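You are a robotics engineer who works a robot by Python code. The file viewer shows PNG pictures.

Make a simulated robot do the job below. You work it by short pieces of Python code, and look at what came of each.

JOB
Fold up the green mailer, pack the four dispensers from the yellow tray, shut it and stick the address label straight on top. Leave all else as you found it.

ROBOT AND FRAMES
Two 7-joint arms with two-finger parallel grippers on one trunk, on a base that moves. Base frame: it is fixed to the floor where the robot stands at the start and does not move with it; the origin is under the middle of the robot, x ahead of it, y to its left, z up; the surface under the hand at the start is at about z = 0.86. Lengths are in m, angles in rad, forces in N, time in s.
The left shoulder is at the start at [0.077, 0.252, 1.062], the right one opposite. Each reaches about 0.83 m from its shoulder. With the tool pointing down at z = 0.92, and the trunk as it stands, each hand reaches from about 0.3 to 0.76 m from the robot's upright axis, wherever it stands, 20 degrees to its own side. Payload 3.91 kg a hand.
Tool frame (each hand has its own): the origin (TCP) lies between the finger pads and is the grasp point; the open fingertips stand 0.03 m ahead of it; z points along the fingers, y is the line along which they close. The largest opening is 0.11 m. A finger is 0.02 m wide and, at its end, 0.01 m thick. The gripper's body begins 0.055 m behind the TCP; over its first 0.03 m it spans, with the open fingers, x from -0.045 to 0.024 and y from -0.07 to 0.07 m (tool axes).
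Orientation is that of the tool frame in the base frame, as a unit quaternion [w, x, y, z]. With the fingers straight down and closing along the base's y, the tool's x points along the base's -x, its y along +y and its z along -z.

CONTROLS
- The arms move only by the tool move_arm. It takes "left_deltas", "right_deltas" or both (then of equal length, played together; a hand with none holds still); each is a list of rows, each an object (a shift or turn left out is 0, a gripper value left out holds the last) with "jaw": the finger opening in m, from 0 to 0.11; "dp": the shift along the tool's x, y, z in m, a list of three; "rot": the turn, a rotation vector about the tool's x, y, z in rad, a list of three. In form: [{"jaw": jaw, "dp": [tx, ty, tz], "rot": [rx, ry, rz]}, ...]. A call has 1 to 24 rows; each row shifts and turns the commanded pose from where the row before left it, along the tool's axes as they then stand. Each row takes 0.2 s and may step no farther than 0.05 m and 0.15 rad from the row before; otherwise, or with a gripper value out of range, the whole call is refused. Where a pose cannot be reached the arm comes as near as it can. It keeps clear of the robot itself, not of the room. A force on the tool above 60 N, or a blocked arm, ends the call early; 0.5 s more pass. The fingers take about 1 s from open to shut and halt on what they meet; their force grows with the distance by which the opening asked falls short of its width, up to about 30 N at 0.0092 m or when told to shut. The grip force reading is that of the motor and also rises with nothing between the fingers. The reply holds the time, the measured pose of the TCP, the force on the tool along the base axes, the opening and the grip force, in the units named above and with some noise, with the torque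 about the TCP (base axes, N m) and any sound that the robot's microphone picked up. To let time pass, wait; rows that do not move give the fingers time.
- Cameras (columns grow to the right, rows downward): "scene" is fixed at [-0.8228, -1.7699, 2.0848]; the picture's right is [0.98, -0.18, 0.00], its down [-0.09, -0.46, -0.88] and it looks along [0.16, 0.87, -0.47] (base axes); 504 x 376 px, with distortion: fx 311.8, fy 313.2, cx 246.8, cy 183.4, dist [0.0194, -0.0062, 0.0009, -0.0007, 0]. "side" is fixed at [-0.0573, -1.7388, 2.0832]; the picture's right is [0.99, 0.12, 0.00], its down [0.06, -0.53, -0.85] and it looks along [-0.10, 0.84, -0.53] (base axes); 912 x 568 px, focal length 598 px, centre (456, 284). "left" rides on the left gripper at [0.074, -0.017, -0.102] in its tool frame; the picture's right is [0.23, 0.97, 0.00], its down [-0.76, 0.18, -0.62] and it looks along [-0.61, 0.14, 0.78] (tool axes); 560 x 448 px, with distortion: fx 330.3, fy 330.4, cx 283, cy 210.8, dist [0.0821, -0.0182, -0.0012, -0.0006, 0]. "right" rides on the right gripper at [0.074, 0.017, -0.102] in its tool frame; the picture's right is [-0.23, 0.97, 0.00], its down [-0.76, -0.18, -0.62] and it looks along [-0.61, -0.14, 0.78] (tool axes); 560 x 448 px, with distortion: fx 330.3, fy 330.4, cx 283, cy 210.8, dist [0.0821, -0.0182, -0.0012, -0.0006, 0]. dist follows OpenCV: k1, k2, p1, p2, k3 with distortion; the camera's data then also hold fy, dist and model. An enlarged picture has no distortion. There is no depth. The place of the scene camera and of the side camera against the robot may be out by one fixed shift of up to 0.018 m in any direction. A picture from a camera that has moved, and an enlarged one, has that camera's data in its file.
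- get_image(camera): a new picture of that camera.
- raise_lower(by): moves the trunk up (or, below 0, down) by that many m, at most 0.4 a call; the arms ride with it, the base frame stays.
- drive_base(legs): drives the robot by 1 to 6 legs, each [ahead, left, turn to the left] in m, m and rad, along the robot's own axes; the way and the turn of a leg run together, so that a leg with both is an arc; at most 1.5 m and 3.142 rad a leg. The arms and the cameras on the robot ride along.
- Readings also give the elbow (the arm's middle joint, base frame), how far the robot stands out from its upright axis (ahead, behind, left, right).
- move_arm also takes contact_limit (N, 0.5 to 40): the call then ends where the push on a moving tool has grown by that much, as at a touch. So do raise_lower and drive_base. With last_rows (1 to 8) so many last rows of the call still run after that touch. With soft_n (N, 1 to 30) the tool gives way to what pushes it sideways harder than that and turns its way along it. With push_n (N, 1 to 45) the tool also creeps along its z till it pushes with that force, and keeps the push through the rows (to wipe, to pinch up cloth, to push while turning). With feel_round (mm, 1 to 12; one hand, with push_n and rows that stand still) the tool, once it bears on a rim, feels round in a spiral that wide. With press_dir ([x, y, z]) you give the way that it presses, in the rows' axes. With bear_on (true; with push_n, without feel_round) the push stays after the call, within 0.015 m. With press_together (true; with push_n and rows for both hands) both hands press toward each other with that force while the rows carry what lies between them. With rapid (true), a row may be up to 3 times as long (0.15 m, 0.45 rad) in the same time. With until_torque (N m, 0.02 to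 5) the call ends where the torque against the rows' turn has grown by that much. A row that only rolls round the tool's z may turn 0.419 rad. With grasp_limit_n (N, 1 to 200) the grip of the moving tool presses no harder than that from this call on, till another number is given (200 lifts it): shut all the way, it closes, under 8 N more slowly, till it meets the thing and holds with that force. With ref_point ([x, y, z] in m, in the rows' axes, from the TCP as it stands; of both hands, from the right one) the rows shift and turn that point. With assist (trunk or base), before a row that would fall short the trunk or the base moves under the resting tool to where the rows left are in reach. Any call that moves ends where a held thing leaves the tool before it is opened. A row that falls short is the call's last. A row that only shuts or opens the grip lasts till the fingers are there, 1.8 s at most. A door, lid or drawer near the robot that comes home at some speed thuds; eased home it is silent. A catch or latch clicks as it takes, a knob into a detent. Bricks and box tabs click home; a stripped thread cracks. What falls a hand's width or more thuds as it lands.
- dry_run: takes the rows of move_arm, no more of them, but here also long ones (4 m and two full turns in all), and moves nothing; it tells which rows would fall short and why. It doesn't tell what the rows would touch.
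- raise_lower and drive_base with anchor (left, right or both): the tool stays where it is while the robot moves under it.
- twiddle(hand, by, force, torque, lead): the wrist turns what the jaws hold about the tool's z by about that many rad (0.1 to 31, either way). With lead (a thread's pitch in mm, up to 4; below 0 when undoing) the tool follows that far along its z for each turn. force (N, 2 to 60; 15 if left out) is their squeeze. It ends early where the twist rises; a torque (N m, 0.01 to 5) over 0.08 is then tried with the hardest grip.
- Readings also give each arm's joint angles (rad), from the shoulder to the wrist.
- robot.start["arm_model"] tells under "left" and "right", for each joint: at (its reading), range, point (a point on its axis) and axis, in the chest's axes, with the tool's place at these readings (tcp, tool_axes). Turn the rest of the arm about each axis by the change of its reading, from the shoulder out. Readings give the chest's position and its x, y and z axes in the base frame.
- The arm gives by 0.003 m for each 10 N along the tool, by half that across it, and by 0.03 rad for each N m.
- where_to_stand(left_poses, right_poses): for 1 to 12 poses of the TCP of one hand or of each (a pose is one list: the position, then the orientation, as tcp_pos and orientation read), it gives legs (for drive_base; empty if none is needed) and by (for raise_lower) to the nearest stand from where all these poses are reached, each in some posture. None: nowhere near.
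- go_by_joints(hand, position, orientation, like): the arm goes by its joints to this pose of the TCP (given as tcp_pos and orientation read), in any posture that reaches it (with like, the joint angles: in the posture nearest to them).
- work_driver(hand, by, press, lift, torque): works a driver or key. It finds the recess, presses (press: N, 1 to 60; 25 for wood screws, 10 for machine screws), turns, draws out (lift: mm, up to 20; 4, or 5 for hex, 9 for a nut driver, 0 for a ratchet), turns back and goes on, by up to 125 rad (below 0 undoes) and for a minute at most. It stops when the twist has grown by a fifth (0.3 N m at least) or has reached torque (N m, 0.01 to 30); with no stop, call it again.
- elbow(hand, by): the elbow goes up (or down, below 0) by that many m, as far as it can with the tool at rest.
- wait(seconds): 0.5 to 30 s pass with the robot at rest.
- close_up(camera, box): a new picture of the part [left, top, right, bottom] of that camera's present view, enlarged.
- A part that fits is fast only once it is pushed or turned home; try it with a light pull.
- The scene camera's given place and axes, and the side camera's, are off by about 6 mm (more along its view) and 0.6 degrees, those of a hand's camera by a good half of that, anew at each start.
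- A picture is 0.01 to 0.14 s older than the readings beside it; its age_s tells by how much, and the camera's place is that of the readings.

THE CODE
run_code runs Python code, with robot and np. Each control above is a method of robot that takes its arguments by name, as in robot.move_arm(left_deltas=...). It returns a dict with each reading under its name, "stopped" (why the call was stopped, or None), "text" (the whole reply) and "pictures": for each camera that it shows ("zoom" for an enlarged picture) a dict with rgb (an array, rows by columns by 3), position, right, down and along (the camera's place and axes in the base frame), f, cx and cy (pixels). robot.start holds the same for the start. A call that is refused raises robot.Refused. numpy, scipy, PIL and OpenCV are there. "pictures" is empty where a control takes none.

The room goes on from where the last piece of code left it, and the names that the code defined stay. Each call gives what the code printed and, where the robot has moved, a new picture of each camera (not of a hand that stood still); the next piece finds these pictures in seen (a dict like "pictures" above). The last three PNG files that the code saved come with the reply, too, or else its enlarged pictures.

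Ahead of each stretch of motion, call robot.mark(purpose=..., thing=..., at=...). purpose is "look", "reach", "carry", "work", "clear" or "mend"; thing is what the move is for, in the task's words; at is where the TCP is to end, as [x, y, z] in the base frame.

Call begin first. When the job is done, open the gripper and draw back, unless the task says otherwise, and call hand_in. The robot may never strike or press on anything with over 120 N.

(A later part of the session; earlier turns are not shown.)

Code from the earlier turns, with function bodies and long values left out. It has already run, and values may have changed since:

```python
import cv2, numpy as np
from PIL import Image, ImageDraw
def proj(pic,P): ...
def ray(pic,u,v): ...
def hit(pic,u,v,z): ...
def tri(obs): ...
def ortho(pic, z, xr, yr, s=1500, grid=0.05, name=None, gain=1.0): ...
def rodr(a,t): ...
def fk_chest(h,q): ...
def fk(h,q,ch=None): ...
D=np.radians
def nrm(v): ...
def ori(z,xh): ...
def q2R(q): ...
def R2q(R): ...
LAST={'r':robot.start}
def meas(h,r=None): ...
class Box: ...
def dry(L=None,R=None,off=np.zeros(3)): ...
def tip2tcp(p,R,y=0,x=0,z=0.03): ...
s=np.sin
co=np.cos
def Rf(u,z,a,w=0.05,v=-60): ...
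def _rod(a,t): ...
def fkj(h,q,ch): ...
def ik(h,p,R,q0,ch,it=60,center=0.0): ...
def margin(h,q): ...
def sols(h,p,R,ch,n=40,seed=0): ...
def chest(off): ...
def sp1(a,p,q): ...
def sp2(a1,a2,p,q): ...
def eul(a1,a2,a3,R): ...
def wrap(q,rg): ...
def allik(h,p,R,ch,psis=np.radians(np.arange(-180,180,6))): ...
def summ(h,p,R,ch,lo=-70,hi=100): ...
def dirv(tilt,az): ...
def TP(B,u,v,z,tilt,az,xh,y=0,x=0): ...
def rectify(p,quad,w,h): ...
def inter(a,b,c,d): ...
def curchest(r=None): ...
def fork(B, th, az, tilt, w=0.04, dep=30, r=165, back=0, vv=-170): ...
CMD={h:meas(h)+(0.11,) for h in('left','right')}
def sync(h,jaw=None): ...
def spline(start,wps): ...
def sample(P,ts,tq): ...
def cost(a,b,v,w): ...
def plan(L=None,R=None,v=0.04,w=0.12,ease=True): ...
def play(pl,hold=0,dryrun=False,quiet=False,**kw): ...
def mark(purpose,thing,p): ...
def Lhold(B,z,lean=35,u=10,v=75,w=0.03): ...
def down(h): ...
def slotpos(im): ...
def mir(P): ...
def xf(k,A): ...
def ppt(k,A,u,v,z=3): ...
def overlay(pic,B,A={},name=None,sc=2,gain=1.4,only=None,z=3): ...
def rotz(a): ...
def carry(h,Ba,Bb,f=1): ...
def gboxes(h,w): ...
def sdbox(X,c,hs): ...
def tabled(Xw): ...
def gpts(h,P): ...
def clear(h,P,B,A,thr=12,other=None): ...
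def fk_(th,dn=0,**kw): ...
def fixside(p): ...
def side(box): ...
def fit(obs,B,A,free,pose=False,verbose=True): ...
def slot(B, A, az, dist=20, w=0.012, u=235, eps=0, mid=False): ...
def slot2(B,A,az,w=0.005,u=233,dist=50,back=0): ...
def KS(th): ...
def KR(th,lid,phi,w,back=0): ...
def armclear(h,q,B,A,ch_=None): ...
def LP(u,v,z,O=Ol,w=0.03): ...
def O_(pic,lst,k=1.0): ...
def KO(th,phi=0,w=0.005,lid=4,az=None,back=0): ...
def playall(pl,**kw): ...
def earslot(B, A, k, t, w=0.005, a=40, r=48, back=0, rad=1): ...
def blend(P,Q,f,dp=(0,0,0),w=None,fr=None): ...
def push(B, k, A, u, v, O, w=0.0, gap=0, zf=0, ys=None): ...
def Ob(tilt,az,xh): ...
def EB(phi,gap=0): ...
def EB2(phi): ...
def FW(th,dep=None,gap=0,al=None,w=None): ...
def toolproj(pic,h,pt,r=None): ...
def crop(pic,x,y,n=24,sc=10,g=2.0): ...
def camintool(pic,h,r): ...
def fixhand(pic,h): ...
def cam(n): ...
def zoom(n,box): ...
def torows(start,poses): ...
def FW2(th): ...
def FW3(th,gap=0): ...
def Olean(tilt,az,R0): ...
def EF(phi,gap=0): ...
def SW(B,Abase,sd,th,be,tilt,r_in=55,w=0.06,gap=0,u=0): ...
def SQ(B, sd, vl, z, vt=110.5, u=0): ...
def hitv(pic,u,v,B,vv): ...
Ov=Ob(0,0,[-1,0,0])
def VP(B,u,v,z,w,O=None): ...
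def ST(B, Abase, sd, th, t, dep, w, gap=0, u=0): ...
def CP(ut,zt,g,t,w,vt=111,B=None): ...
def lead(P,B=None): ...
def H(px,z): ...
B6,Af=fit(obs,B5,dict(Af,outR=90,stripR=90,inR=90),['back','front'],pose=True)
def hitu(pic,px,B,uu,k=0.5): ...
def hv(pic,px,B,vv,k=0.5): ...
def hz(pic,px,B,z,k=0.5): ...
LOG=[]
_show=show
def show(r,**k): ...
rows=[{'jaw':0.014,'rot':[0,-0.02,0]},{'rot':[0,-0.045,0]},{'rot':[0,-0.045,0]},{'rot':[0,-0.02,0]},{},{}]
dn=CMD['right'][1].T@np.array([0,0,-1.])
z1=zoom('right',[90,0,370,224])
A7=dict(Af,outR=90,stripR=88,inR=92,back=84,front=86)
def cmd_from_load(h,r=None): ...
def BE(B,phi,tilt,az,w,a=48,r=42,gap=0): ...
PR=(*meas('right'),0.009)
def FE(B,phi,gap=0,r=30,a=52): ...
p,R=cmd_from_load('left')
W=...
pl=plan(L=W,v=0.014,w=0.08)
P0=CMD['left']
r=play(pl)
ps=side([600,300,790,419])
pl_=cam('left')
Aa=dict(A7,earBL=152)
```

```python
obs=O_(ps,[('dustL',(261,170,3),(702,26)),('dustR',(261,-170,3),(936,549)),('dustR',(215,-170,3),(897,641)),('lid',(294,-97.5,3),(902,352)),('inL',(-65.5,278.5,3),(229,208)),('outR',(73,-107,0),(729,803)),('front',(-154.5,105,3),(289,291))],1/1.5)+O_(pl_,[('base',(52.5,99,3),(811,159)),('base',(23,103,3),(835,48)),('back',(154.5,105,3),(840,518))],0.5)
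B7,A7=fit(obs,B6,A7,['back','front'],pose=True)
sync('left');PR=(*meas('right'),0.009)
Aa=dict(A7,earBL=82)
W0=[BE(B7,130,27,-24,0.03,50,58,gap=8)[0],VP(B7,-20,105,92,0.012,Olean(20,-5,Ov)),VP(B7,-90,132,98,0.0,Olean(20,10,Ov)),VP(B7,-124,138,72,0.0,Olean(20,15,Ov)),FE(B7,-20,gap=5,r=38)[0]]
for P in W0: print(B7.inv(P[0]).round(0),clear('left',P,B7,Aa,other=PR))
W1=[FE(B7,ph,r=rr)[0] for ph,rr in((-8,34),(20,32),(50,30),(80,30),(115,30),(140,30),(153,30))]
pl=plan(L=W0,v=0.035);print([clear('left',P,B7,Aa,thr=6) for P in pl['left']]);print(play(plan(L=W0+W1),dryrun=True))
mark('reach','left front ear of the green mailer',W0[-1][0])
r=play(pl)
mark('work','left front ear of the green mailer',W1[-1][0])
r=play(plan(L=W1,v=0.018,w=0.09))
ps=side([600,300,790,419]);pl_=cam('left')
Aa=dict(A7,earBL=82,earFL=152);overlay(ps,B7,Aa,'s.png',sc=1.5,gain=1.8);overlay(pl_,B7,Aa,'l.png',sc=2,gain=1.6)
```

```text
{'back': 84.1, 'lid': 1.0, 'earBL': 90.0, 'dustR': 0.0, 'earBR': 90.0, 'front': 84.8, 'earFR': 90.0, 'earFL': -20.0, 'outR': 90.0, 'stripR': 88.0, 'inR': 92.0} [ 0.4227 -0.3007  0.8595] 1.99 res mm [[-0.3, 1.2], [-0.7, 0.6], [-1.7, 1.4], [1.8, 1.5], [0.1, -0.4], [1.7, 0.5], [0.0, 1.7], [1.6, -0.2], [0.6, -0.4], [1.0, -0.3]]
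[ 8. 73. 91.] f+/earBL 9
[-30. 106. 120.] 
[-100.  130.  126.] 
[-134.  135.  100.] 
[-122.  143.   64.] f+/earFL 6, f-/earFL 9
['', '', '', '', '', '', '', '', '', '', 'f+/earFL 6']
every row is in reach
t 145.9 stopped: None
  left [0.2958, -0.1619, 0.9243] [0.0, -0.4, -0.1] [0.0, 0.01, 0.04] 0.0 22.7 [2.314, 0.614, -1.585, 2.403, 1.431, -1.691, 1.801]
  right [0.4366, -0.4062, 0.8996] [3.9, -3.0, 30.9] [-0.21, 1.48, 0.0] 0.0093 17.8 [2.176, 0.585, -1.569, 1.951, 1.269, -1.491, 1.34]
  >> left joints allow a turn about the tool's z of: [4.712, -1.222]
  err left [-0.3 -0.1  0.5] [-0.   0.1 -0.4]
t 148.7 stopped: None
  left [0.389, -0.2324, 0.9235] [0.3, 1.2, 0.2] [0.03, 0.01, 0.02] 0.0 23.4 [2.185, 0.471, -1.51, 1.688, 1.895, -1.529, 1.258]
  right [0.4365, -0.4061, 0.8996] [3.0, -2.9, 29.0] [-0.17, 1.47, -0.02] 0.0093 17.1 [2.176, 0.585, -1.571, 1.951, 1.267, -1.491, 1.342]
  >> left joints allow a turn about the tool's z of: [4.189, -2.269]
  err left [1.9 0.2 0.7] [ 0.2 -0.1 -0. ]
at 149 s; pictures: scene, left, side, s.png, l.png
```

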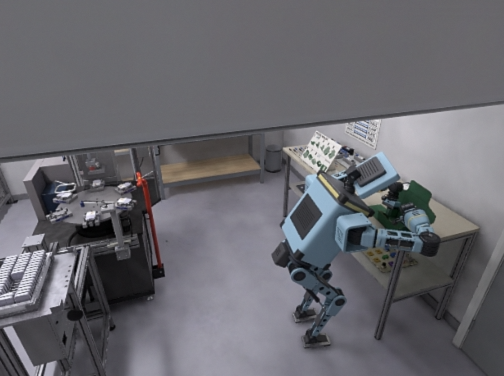

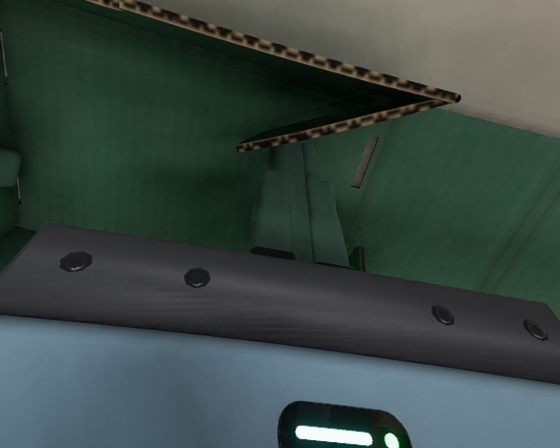

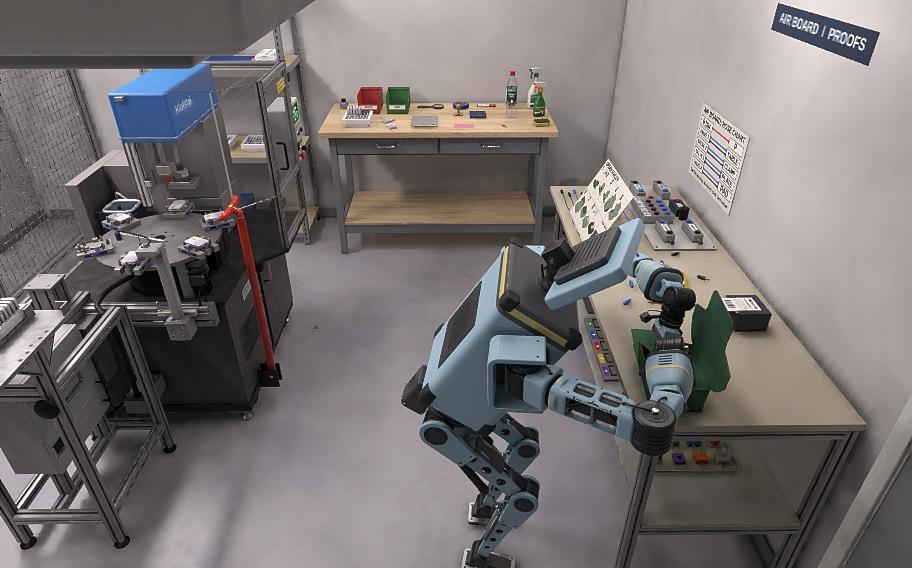

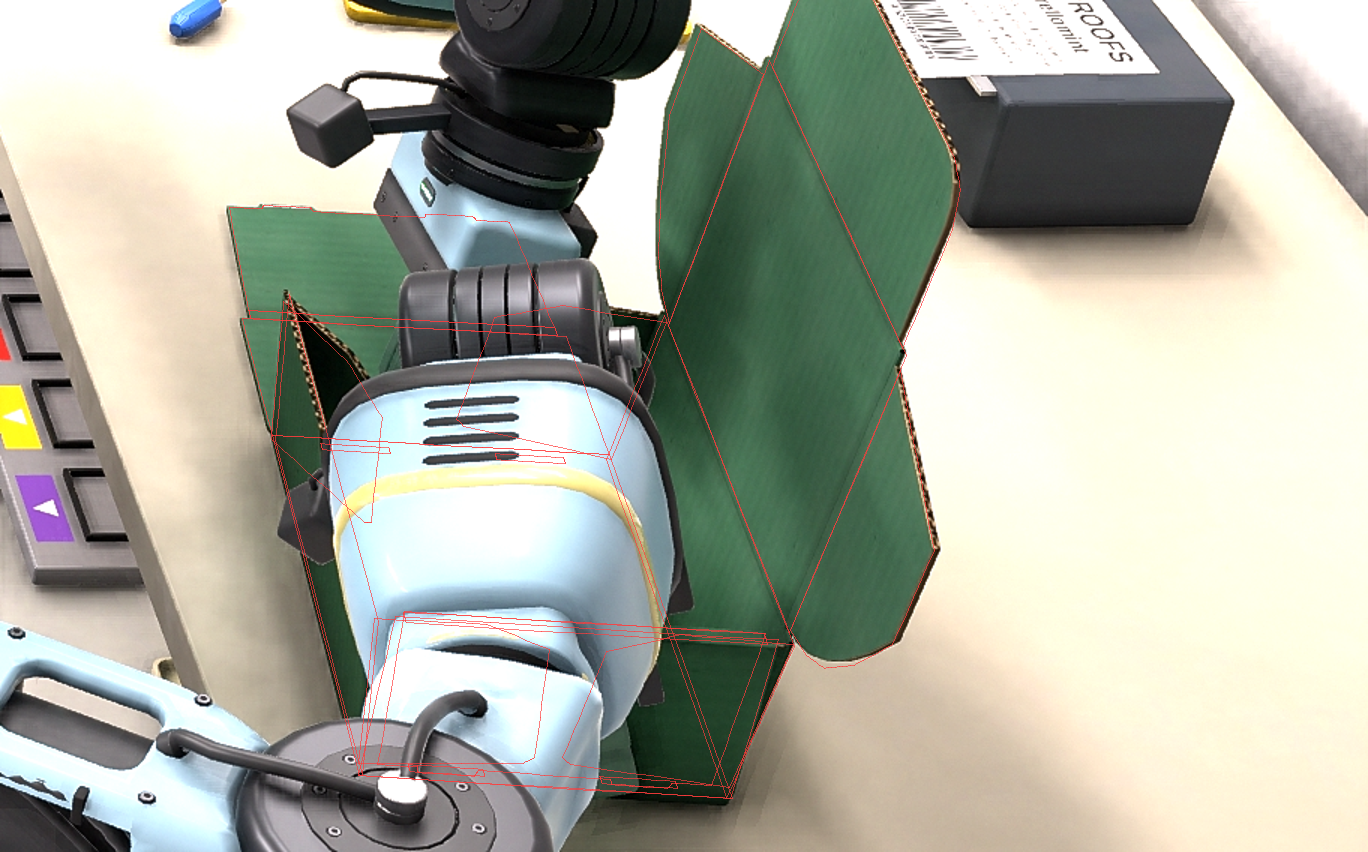

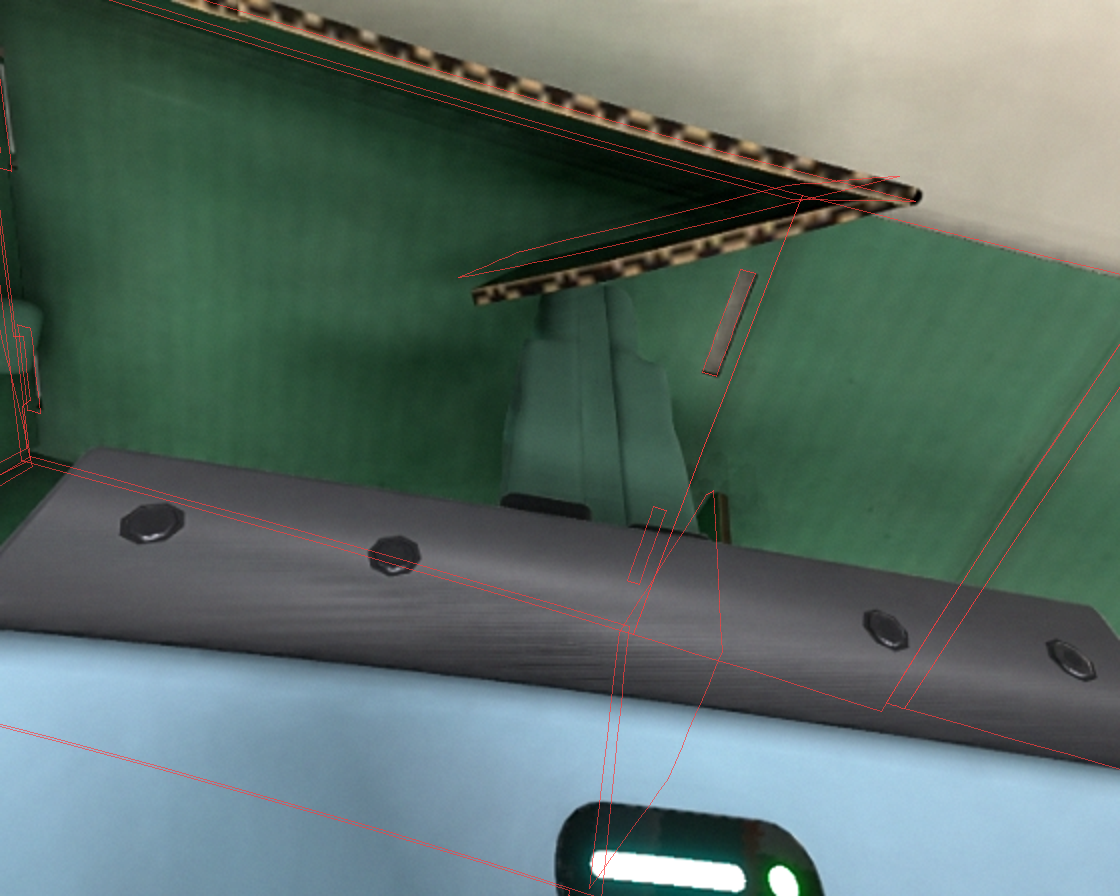

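```python
A8=dict(A7,earBL=81,earFL=81)
O45=Ob(45,-90,[-1,0,0])
def SH(B,th,be,ins=14,gap=0):
    # shut fingers as a shovel under the free edge of the left inner wall
    Aa=dict(A8,outL=th,stripL=be/2,inL=be/2);E=ppt('inL',Aa,0,278.5,0)
    c=E+O45[:,2]*ins+O45[:,1]*(10+gap)
    return (B.P(*(c-O45[:,2]*30)),B.R@O45,0.0),Aa
def rotabout(P,pt,ax,ang):
    Q=_rod(nrm(ax),ang);return (pt+Q@(P[0]-pt),Q@P[1],P[2])
Wl0=[FE(B7,160,r=30)[0]]
Wl1=[FE(B7,125,r=50,gap=1)[0],VP(B7,-12,125,92,0.0,Olean(20,-100,Ov)),VP(B7,0,240,80,0.0,Ob(35,-90,[-1,0,0])),VP(B7,0,297,35,0.0,O45),VP(B7,0,297,12,0.0,O45)]
for P in Wl1: print(B7.inv(P[0]).round(0),clear('left',P,B7,A8,other=PR))
RL=[SH(B7,7,8),SH(B7,18,13),SH(B7,31,15)]+[SW(B7,A8,'L',*a) for a in [(48,16,45,65,0.012),(68,16,45,62,0.04),(87,18,45,60,0.066),(91,36,40,59,0.07),(91,58,31,58,0.07),(89.5,80,19,57,0.07)]]
for a in [(88.5,7,16,0.064),(88.5,1,30,0.06)]:
    P,Aa,i=ST(B7,A8,'L',*a,gap=0.5);print(a,i);RL.append((P,Aa))
for P,Aa in RL: print(B7.inv(P[0]).round(0),B7.inv(P[0]+P[1]@np.array([0,0,0.03])).round(0),clear('left',P,B7,Aa,other=PR))
print(play(plan(L=Wl0+Wl1+[a for a,b in RL]),dryrun=True))
for P in [Wl1[-1],RL[2][0],RL[5][0]]: print(summ('left',P[0],P[1],curchest()))
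```

```text
[-22.  95.  84.] f+/earFL 0
[-10. 135. 120.] 
[  0. 257. 105.] 
[  0. 318.  56.] 
[  0. 318.  33.] f+/table 4, f-/table 12
(88.5, 7, 16, 0.064) (np.float64(105.0), np.float64(58.50370460690732))
(88.5, 1, 30, 0.06) (np.float64(123.5), np.float64(62.37065398884374))
[ -0. 294.  37.] [ -0. 273.  15.] f+/inL 10, f-/inL -0, f+/table 8
[  0. 281.  75.] [ -0. 260.  54.] f+/inL 10, f-/inL -0
[ -0. 260. 110.] [ -0. 239.  89.] f+/inL 10, f-/inL -0
[ -0. 230. 138.] [ -0. 209. 117.] f-/inL 1
[  0. 191. 150.] [ -0. 170. 129.] f-/inL 0
[ -0. 147. 145.] [ -0. 126. 124.] f-/inL 0
[ -0. 120. 138.] [ -0. 101. 115.] f-/inL 0
[ -0. 103. 127.] [ -0.  88. 102.] f+/outL 11, f+/stripL 11, f-/inL -0
[  0.  96. 119.] [ 0. 86. 90.] f+/outL 10, f+/stripL 12, f-/inL 0
[  0.  83. 104.] [ 0. 79. 74.] f+/earFL 6, f+/earBL 6, f+/outL 1, f+/stripL 2, f+/inL 7, f-/inL 1
[-0. 81. 86.] [-0. 80. 56.] f+/earFL 5, f+/earBL 5, f+/outL 0, f+/stripL 0, f+/inL 5, f-/inL 1
every row is in reach

    q6+1 psi [(-60, 15), (40, 65)] best -29 m=0.40 [ 1.24  1.01 -0.44  1.72 -1.27  1.55 -2.61]
    q6-1 psi [(-60, 35), (65, 65)] best -10 m=0.71 [ 1.62  1.2  -1.02  1.72  2.11 -1.3   0.42]

    q6+1 psi [(-65, 30), (50, 55)] best -20 m=0.58 [ 1.71  1.08 -0.89  1.8  -1.1   1.39 -2.42]
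    q6-1 psi [(-65, 30)] best -10 m=0.70 [ 1.97  1.14 -1.24  1.8   2.16 -1.27  0.64]

    q6+1 psi [(-70, 40)] best -20 m=0.67 [ 1.91  0.86 -1.04  1.85 -1.19  1.29 -2.14]
    q6-1 psi [(-70, 30)] best -20 m=0.67 [ 1.91  0.86 -1.04  1.85  1.95 -1.29  1.  ]
at 149 s; pictures: scene, side
```

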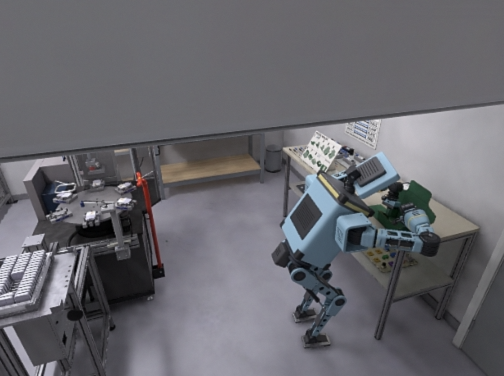

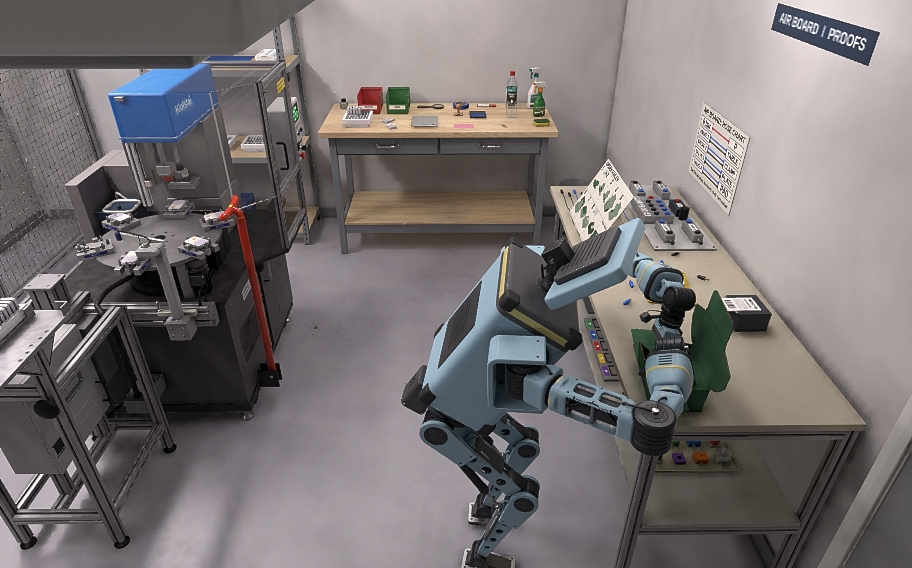

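```python
mark('work','left front ear of the green mailer',Wl0[0][0])
r=play(plan(L=Wl0,v=0.01),quiet=True)
Wl1[-2]=VP(B7,0,296,42,0.0,O45);Wl1[-1]=VP(B7,0,297,17,0.0,O45)
pl=plan(L=Wl1,v=0.036)
n=len(pl['left'])
CMD['right']=(*cmd_from_load('right'),None);R_flat=CMD['right']
piv=B7.P(0,-107.5,0);axu=B7.R[:,0]
fr=np.r_[np.zeros(n-4),0.15,0.5,0.85,1]
pl['right']=[rotabout(R_flat,piv,axu,D(5.2*f)) for f in fr]
mark('reach','left side wall of the green mailer',Wl1[-1][0])
r=play(pl)
ps=side([600,290,790,409]);pl_=cam('left')
overlay(ps,B7,A8,'s.png',sc=1.5,gain=1.8);overlay(pl_,B7,A8,'l.png',sc=2,gain=1.3)
```

```text
t 151.9 stopped: None
  left [0.4143, 0.017, 0.8973] [0.2, -1.2, -0.2] [-0.01, -0.02, 0.0] 0.0 23.1 [1.831, 1.227, -1.269, 1.707, 2.189, -1.251, 0.38]
  right [0.4355, -0.4092, 0.8993] [3.6, -2.1, 29.0] [-0.25, 1.58, 0.08] 0.0093 17.3 [2.152, 0.639, -1.538, 1.976, 1.278, -1.422, 1.33]
  >> left joints allow a turn about the tool's z of: [3.491, -2.618] | right joints allow a turn about the tool's z of: [1.745, -4.363]
  err left [ 2.6 -0.3 -0.4] [ 0.1  0.  -0.4]
  err right [-2.  -0.7  7.3] [-0.4  1.6  0.1]
at 152 s; pictures: scene, right, left, side, s.png, l.png
```

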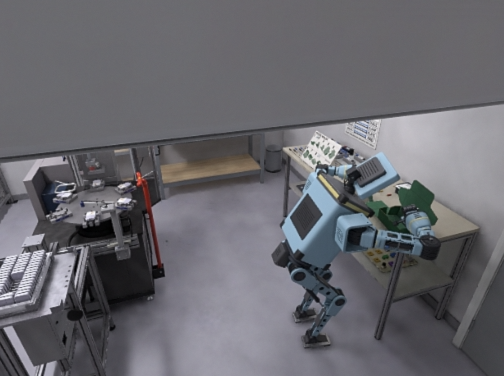

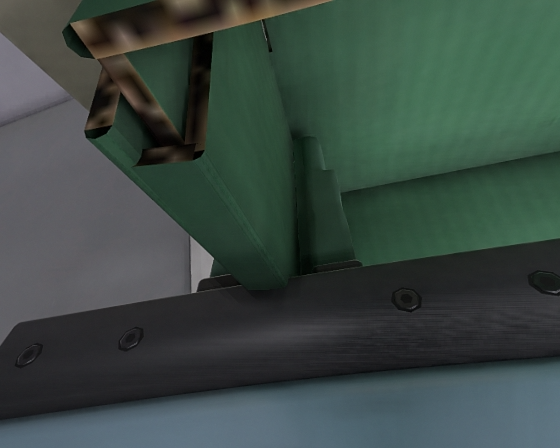

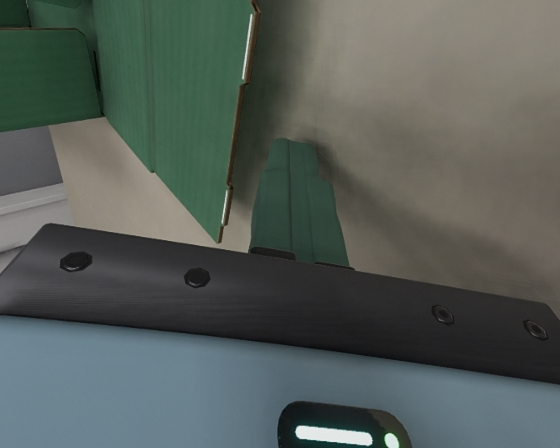

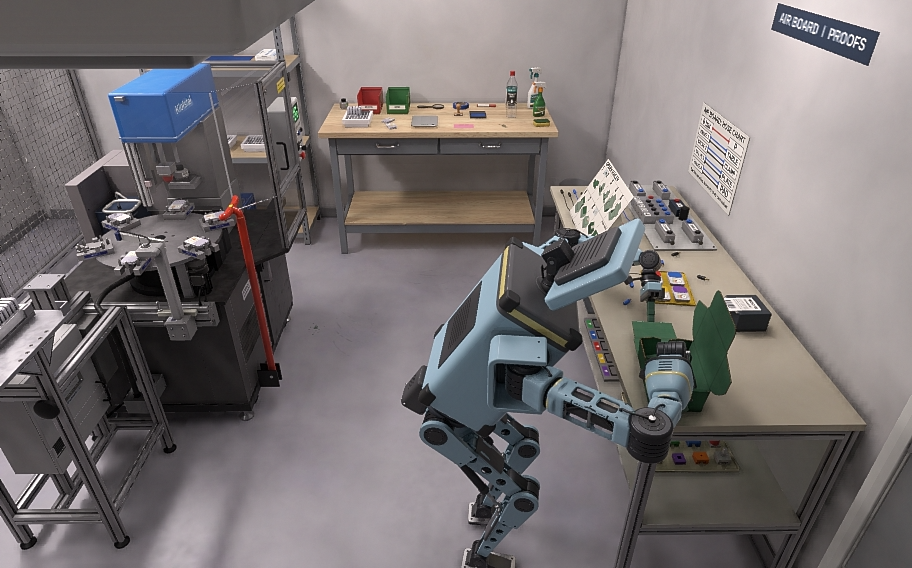

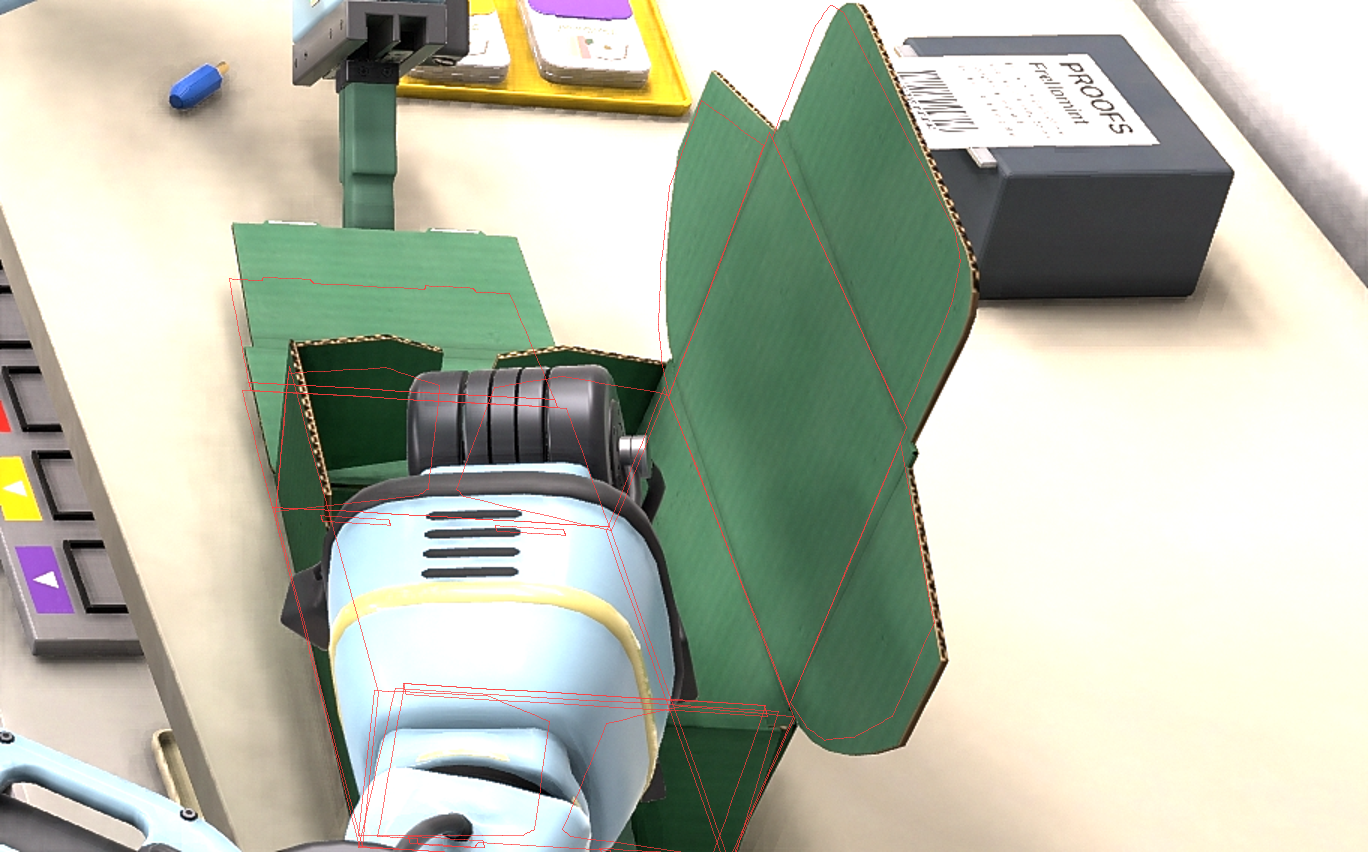

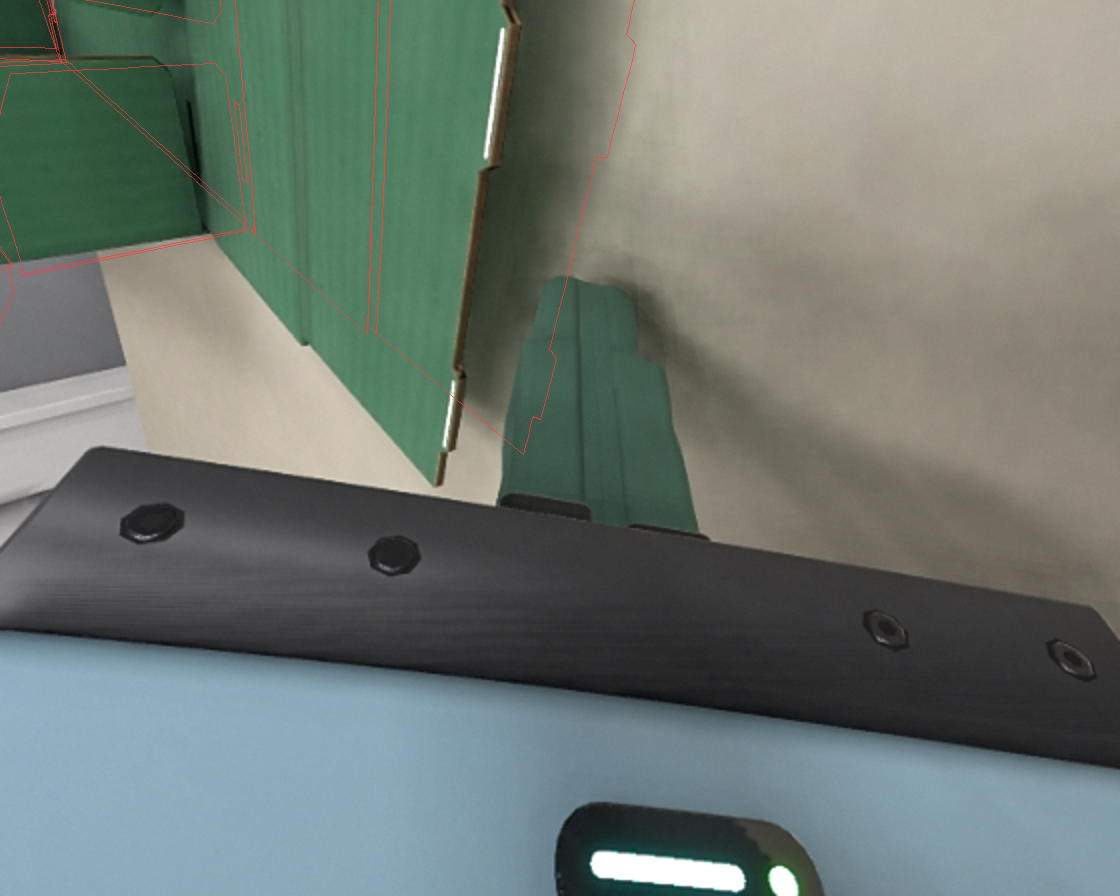

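```python
W=[SH(B7,7,8,ins=16,gap=1)[0],SH(B7,18,13,ins=16)[0],SH(B7,31,15,ins=16)[0]]+[SW(B7,A8,'L',*a)[0] for a in [(48,16,45,64,0.012),(66,16,45,62,0.04),(82,18,45,60,0.064)]]
pl=plan(L=W,v=0.018,w=0.09);n=len(pl['left']);print(n,[tuple(B7.inv(P[0])[1:].round()) for P in pl['left'][:6]])
ang=np.r_[5.2,5.2,5.2,4.2,2.2,0.2,-0.8,np.full(n-7,-0.8)]
pl['right']=[rotabout(R_flat,piv,axu,D(a)) for a in ang]
mark('work','left side wall of the green mailer',W[-1][0])
r=play(pl)
ps=side([600,290,790,409]);pl_=cam('left')
Aa=dict(A8,outL=82,stripL=9,inL=9,earFL=86,earBL=86)
overlay(ps,B7,Aa,'s.png',sc=1.5,gain=1.8);overlay(pl_,B7,Aa,'l.png',sc=2,gain=1.3)
```

```text
14 [(np.float64(308.0), np.float64(36.0)), (np.float64(293.0), np.float64(35.0)), (np.float64(287.0), np.float64(45.0)), (np.float64(282.0), np.float64(66.0)), (np.float64(276.0), np.float64(82.0)), (np.float64(267.0), np.float64(97.0))]
t 155.6 stopped: None
  left [0.4187, -0.1409, 1.0056] [-0.6, 0.0, 0.9] [-0.05, -0.05, -0.02] 0.0639 0.1 [2.105, 0.93, -1.278, 1.836, 2.086, -1.194, 0.909]
  right [0.4365, -0.4035, 0.9001] [2.3, -1.6, 30.1] [0.02, 1.5, -0.07] 0.0093 17.3 [2.182, 0.579, -1.559, 1.953, 1.271, -1.508, 1.333]
  >> left joints allow a turn about the tool's z of: [4.014, -2.618] | right joints allow a turn about the tool's z of: [1.92, -4.363]
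  err left [1.5 0.  0. ] [ 0.1 -0.2 -0.4]
  err right [-0.9  1.6  8.2] [-0.2  1.5  0.1]
at 156 s; pictures: scene, right, left, side, s.png, l.png
```

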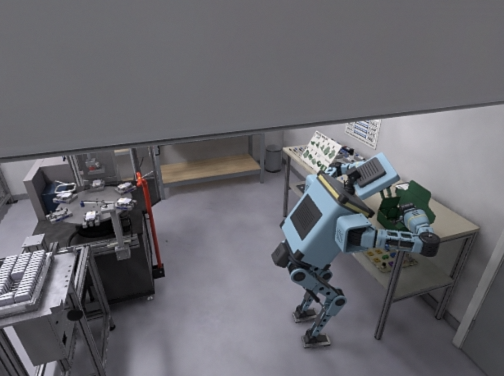

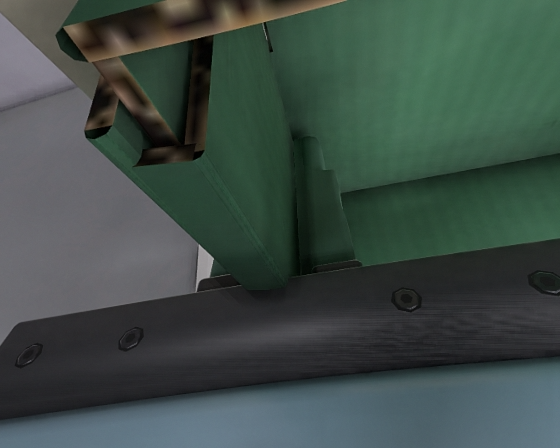

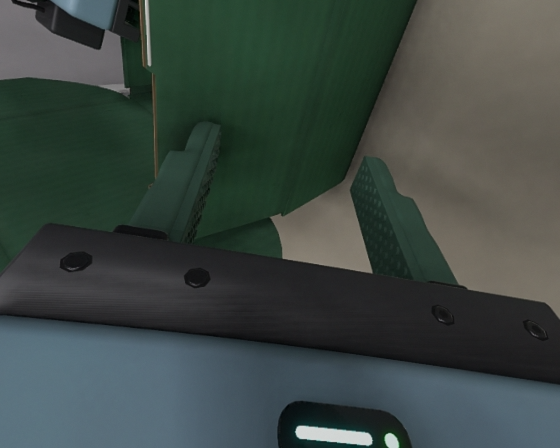

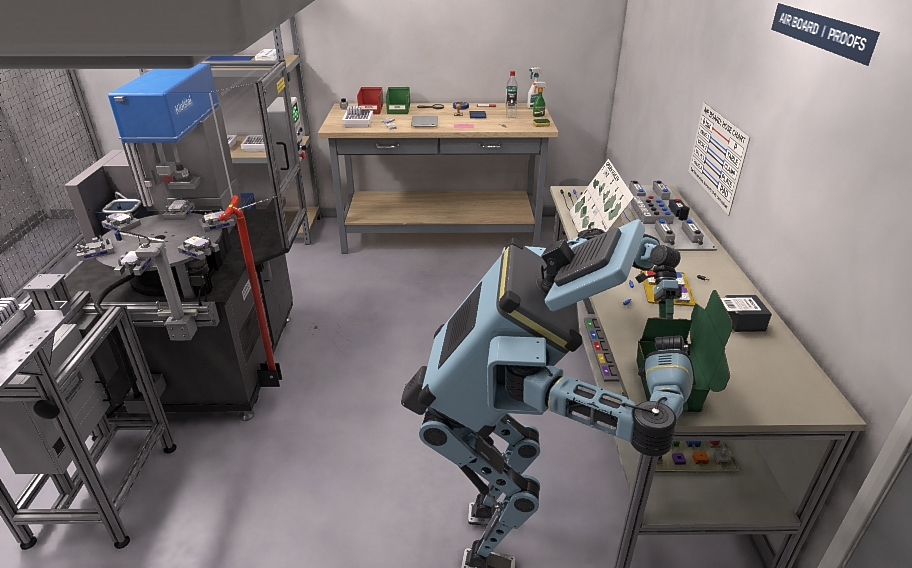

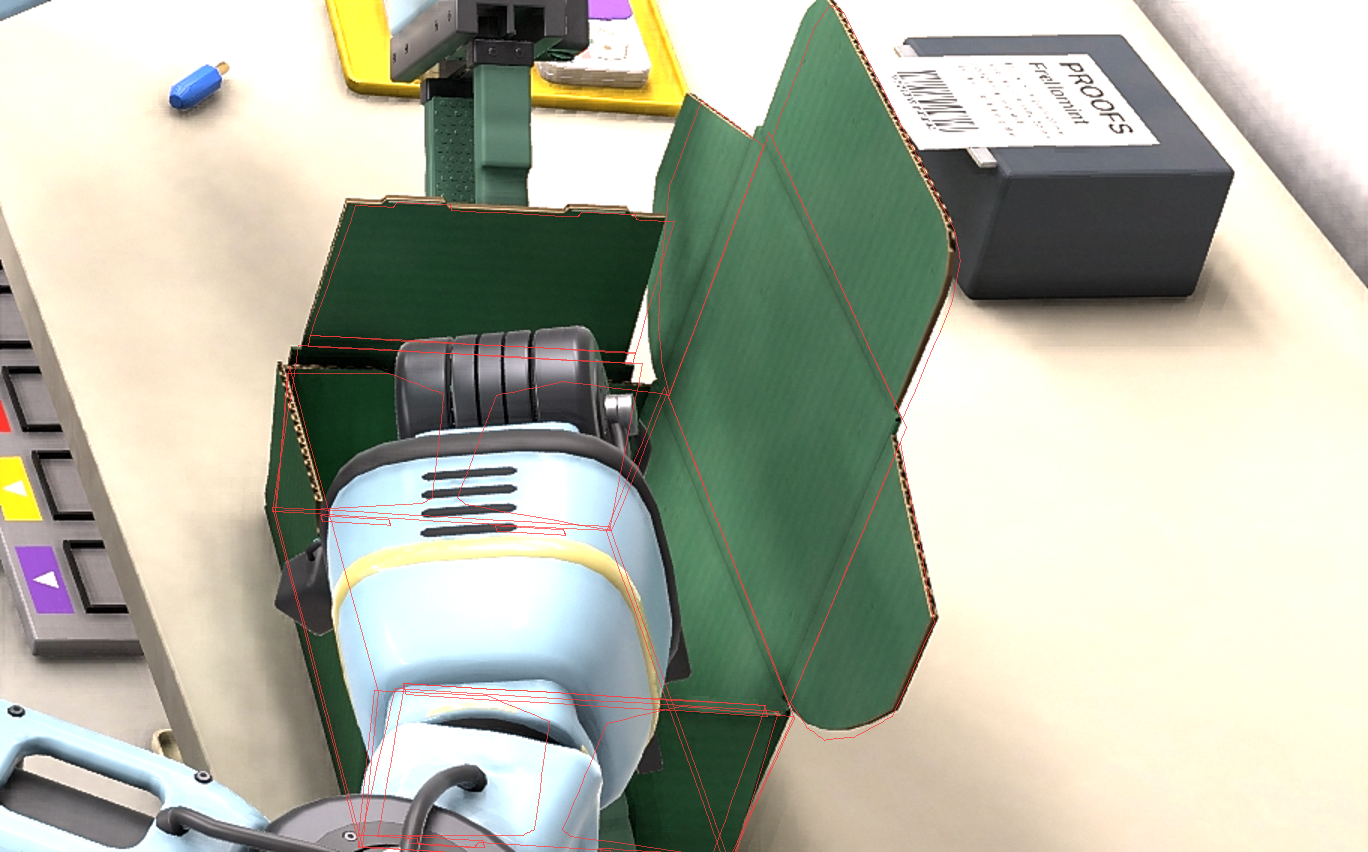

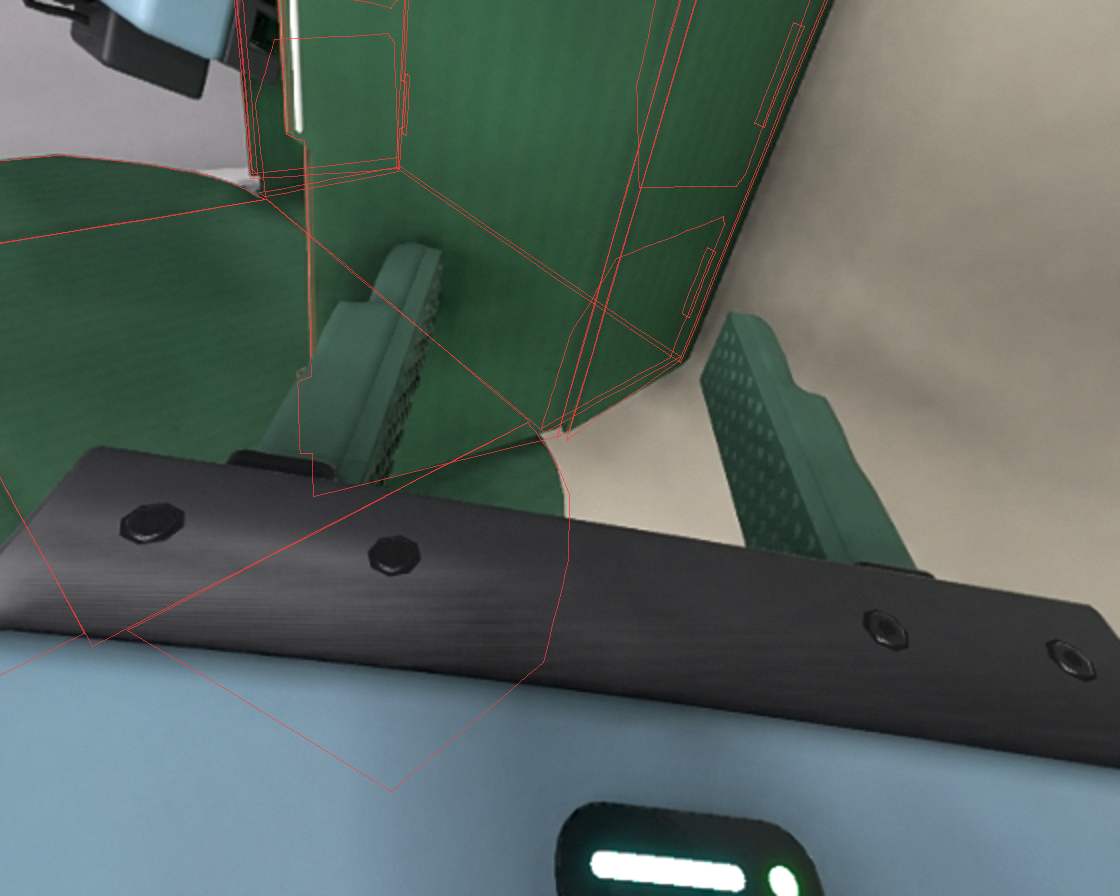

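```python
obs=O_(ps,[('dustL',(261,170,3),(691,95)),('dustR',(261,-170,3),(933,617)),('dustR',(215,-170,3),(895,710)),('lid',(294,-97.5,3),(897,421)),('inL',(-65.5,278.5,3),(346,204)),('inL',(65.5,278.5,3),(664,219)),('front',(-154.5,105,3),(287,368))],1/1.5)+O_(pl_,[('outL',(73,107,0),(686,362)),('outL',(73,191.5,0),(564,433))],0.5)
B8,Af=fit(obs,B7,Aa,['back','front','outL','inL'],pose=True)
A8.update(back=Af['back'],front=Af['front'])
W=[SW(B8,A8,'L',*a)[0] for a in [(89,24,43,59,0.068),(91,40,39,58,0.07),(91,60,30,57,0.07),(89.5,80,19,57,0.07)]]+[ST(B8,A8,'L',88.5,7,16,0.064,gap=0.5)[0],ST(B8,A8,'L',88.5,1,28,0.06,gap=0.5)[0]]
mark('work','left inner wall of the green mailer',W[-1][0])
r=play(plan(L=W,v=0.016,w=0.08))
ps=side([600,290,790,409]);pl_=cam('left')
Aa=ST(B8,A8,'L',88.5,1,28,0.06,gap=0.5)[1]
overlay(ps,B8,Aa,'s.png',sc=1.5,gain=1.8);overlay(pl_,B8,Aa,'l.png',sc=2,gain=1.3)
```

```text
{'back': 84.3, 'lid': 1.0, 'earBL': 86.0, 'dustR': 0.0, 'earBR': 90.0, 'front': 86.5, 'earFR': 90.0, 'earFL': 86.0, 'outR': 90.0, 'stripR': 88.0, 'inR': 92.0, 'outL': 86.3, 'stripL': 9.0, 'inL': 0.9} [ 0.421  -0.2996  0.8595] 2.84 res mm [[-1.1, 0.6], [-0.0, 0.2], [-1.2, 0.7], [2.0, 0.7], [1.6, -0.0], [1.3, -0.6], [0.0, -0.9], [2.7, -0.8], [0.6, -0.6]]
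t 158.7 stopped: None
  left [0.4178, -0.2188, 0.9464] [0.6, -0.8, 1.5] [-0.07, 0.0, -0.06] 0.0596 0.4 [2.363, 0.422, -1.627, 1.681, 1.784, -1.567, 1.306]
  right [0.4365, -0.4032, 0.9001] [1.7, -1.7, 28.9] [-0.1, 1.35, -0.04] 0.0093 17.0 [2.182, 0.578, -1.56, 1.953, 1.271, -1.51, 1.335]
  >> left joints allow a turn about the tool's z of: [4.189, -1.745]
  err left [ 0.8 -0.1 -1.5] [-0.1 -0.1  0. ]
at 159 s; pictures: scene, left, side, s.png, l.png
```

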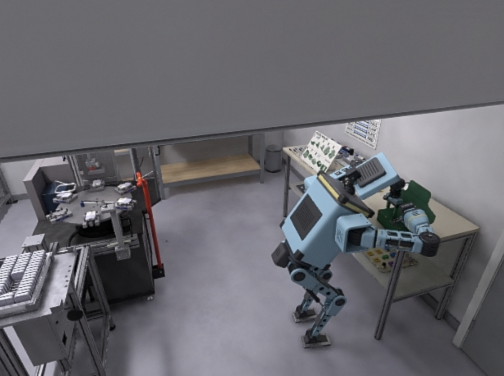

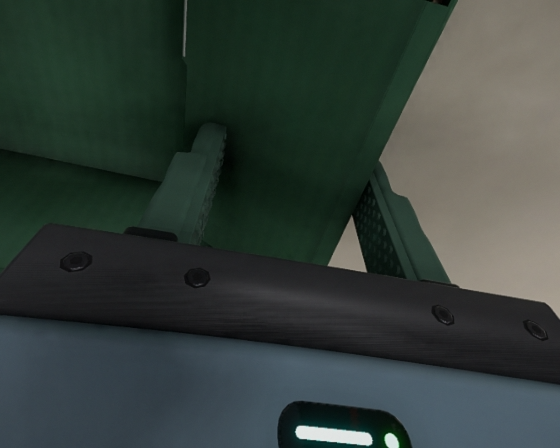

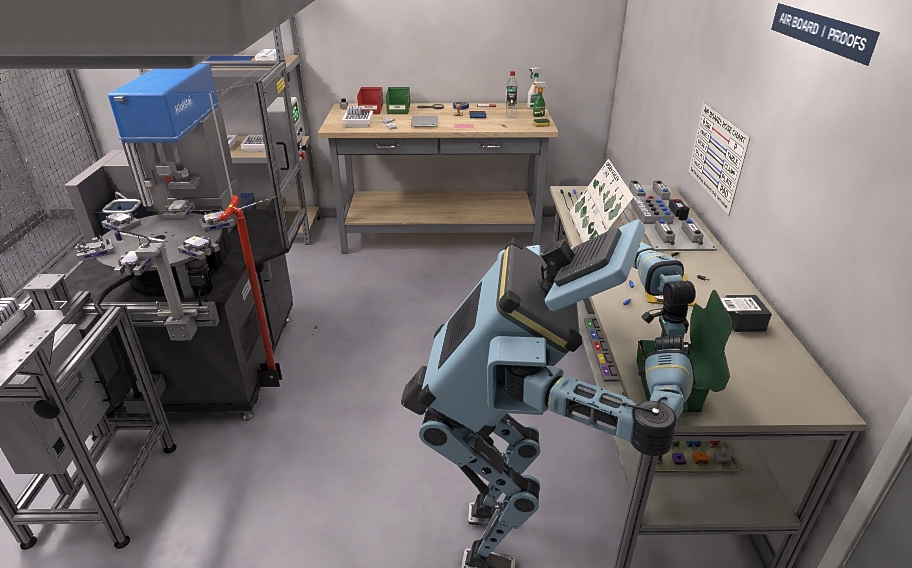

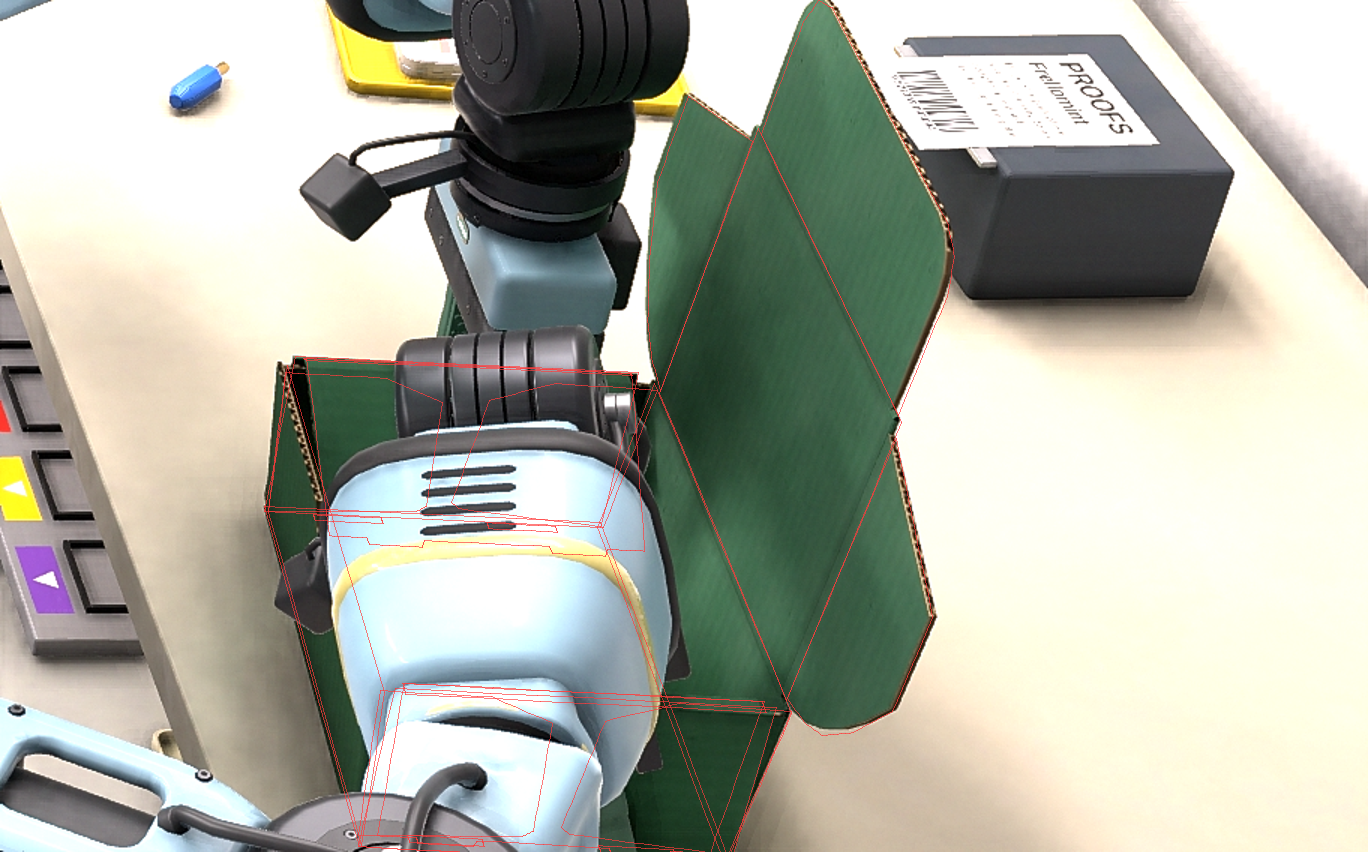

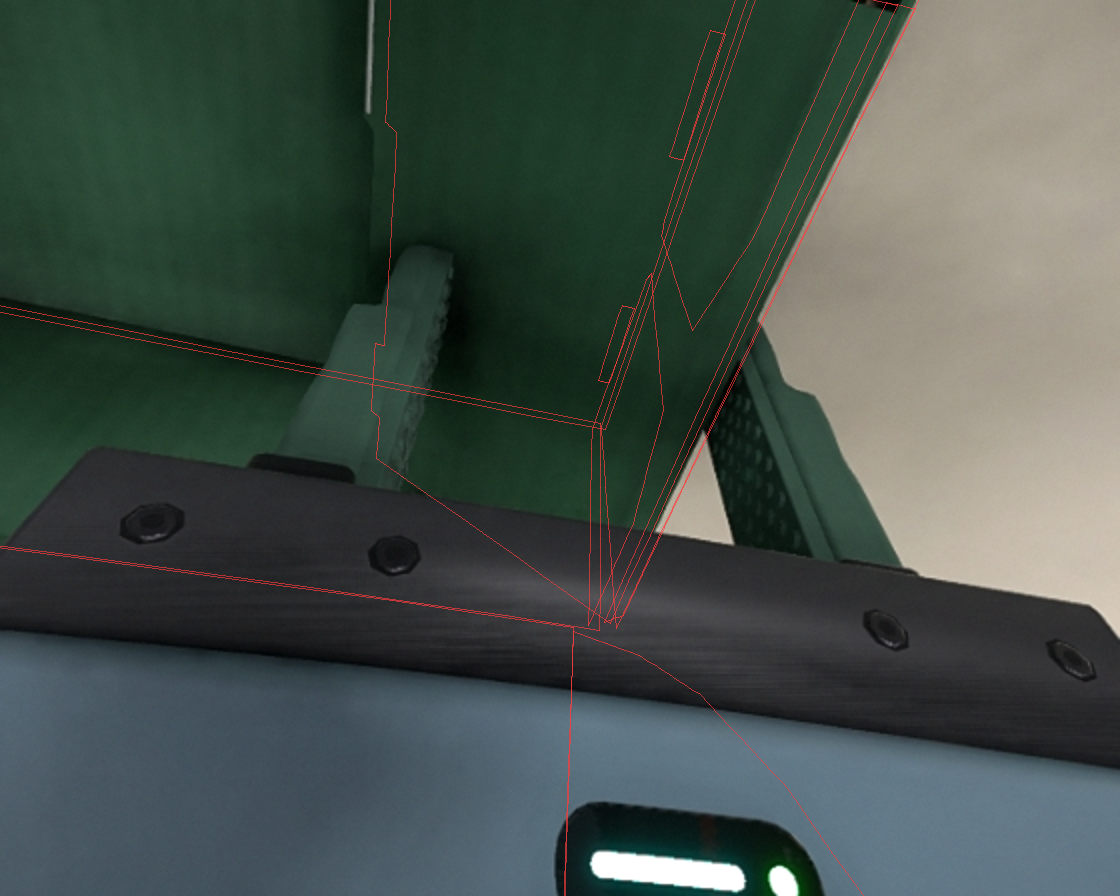

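```python
def SQP(B,sd,vl,z,vt,pitch,u):
    sg=1 if sd=='L' else -1;O=B.R@Ob(pitch,0,[-1,0,0])
    return (tip2tcp(B.P(u,sg*(vl+vt)/2,z),O),O,(vt-vl)/1000)
W=[SQP(B8,'L',*a) for a in [(51,43,111,3,1),(62,30,111.5,8,4),(76,24,112,14,9),(88,21,111.5,19,13),(98,19,109.5,20,15)]]
mark('work','left inner wall of the green mailer',W[-1][0])
pl=plan(L=W,v=0.007,w=0.06);print(len(pl['left']),[round(P[2]*1000) for P in pl['left']])
r=play(pl,grasp_limit_n=6)
pl_=cam('left');A9=dict(A8,outL=90,stripL=88,inL=91,earFL=90,earBL=90)
overlay(pl_,B8,A9,'l.png',sc=2,gain=1.6)
p,R=meas('left');print(B8.inv(p+R@np.array([0.024,0,-0.055])),B8.inv(p+R@np.array([0.01,0,0.03])))
```

```text
10 [60, 60, 60, 55, 51, 44, 37, 29, 19, 12]
t 161.4 stopped: None
  left [0.4222, -0.1988, 0.9069] [-2.7, -5.9, 2.6] [-0.23, 0.09, -0.04] 0.0326 3.3 [2.354, 0.52, -1.742, 1.974, 1.368, -1.407, 1.524]
  right [0.4364, -0.4032, 0.9001] [1.9, -0.5, 29.2] [-0.09, 1.62, 0.04] 0.0093 17.3 [2.176, 0.576, -1.564, 1.951, 1.265, -1.506, 1.337]
  >> left joints allow a turn about the tool's z of: [4.538, -1.745]
  err left [ 1.6 -3.   0.2] [-0.5 -0.1 -0.6]
[-35.2436 101.4533  90.8398] [  7.0344 100.3376  15.791 ]
at 162 s; pictures: scene, left, side, l.png
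```

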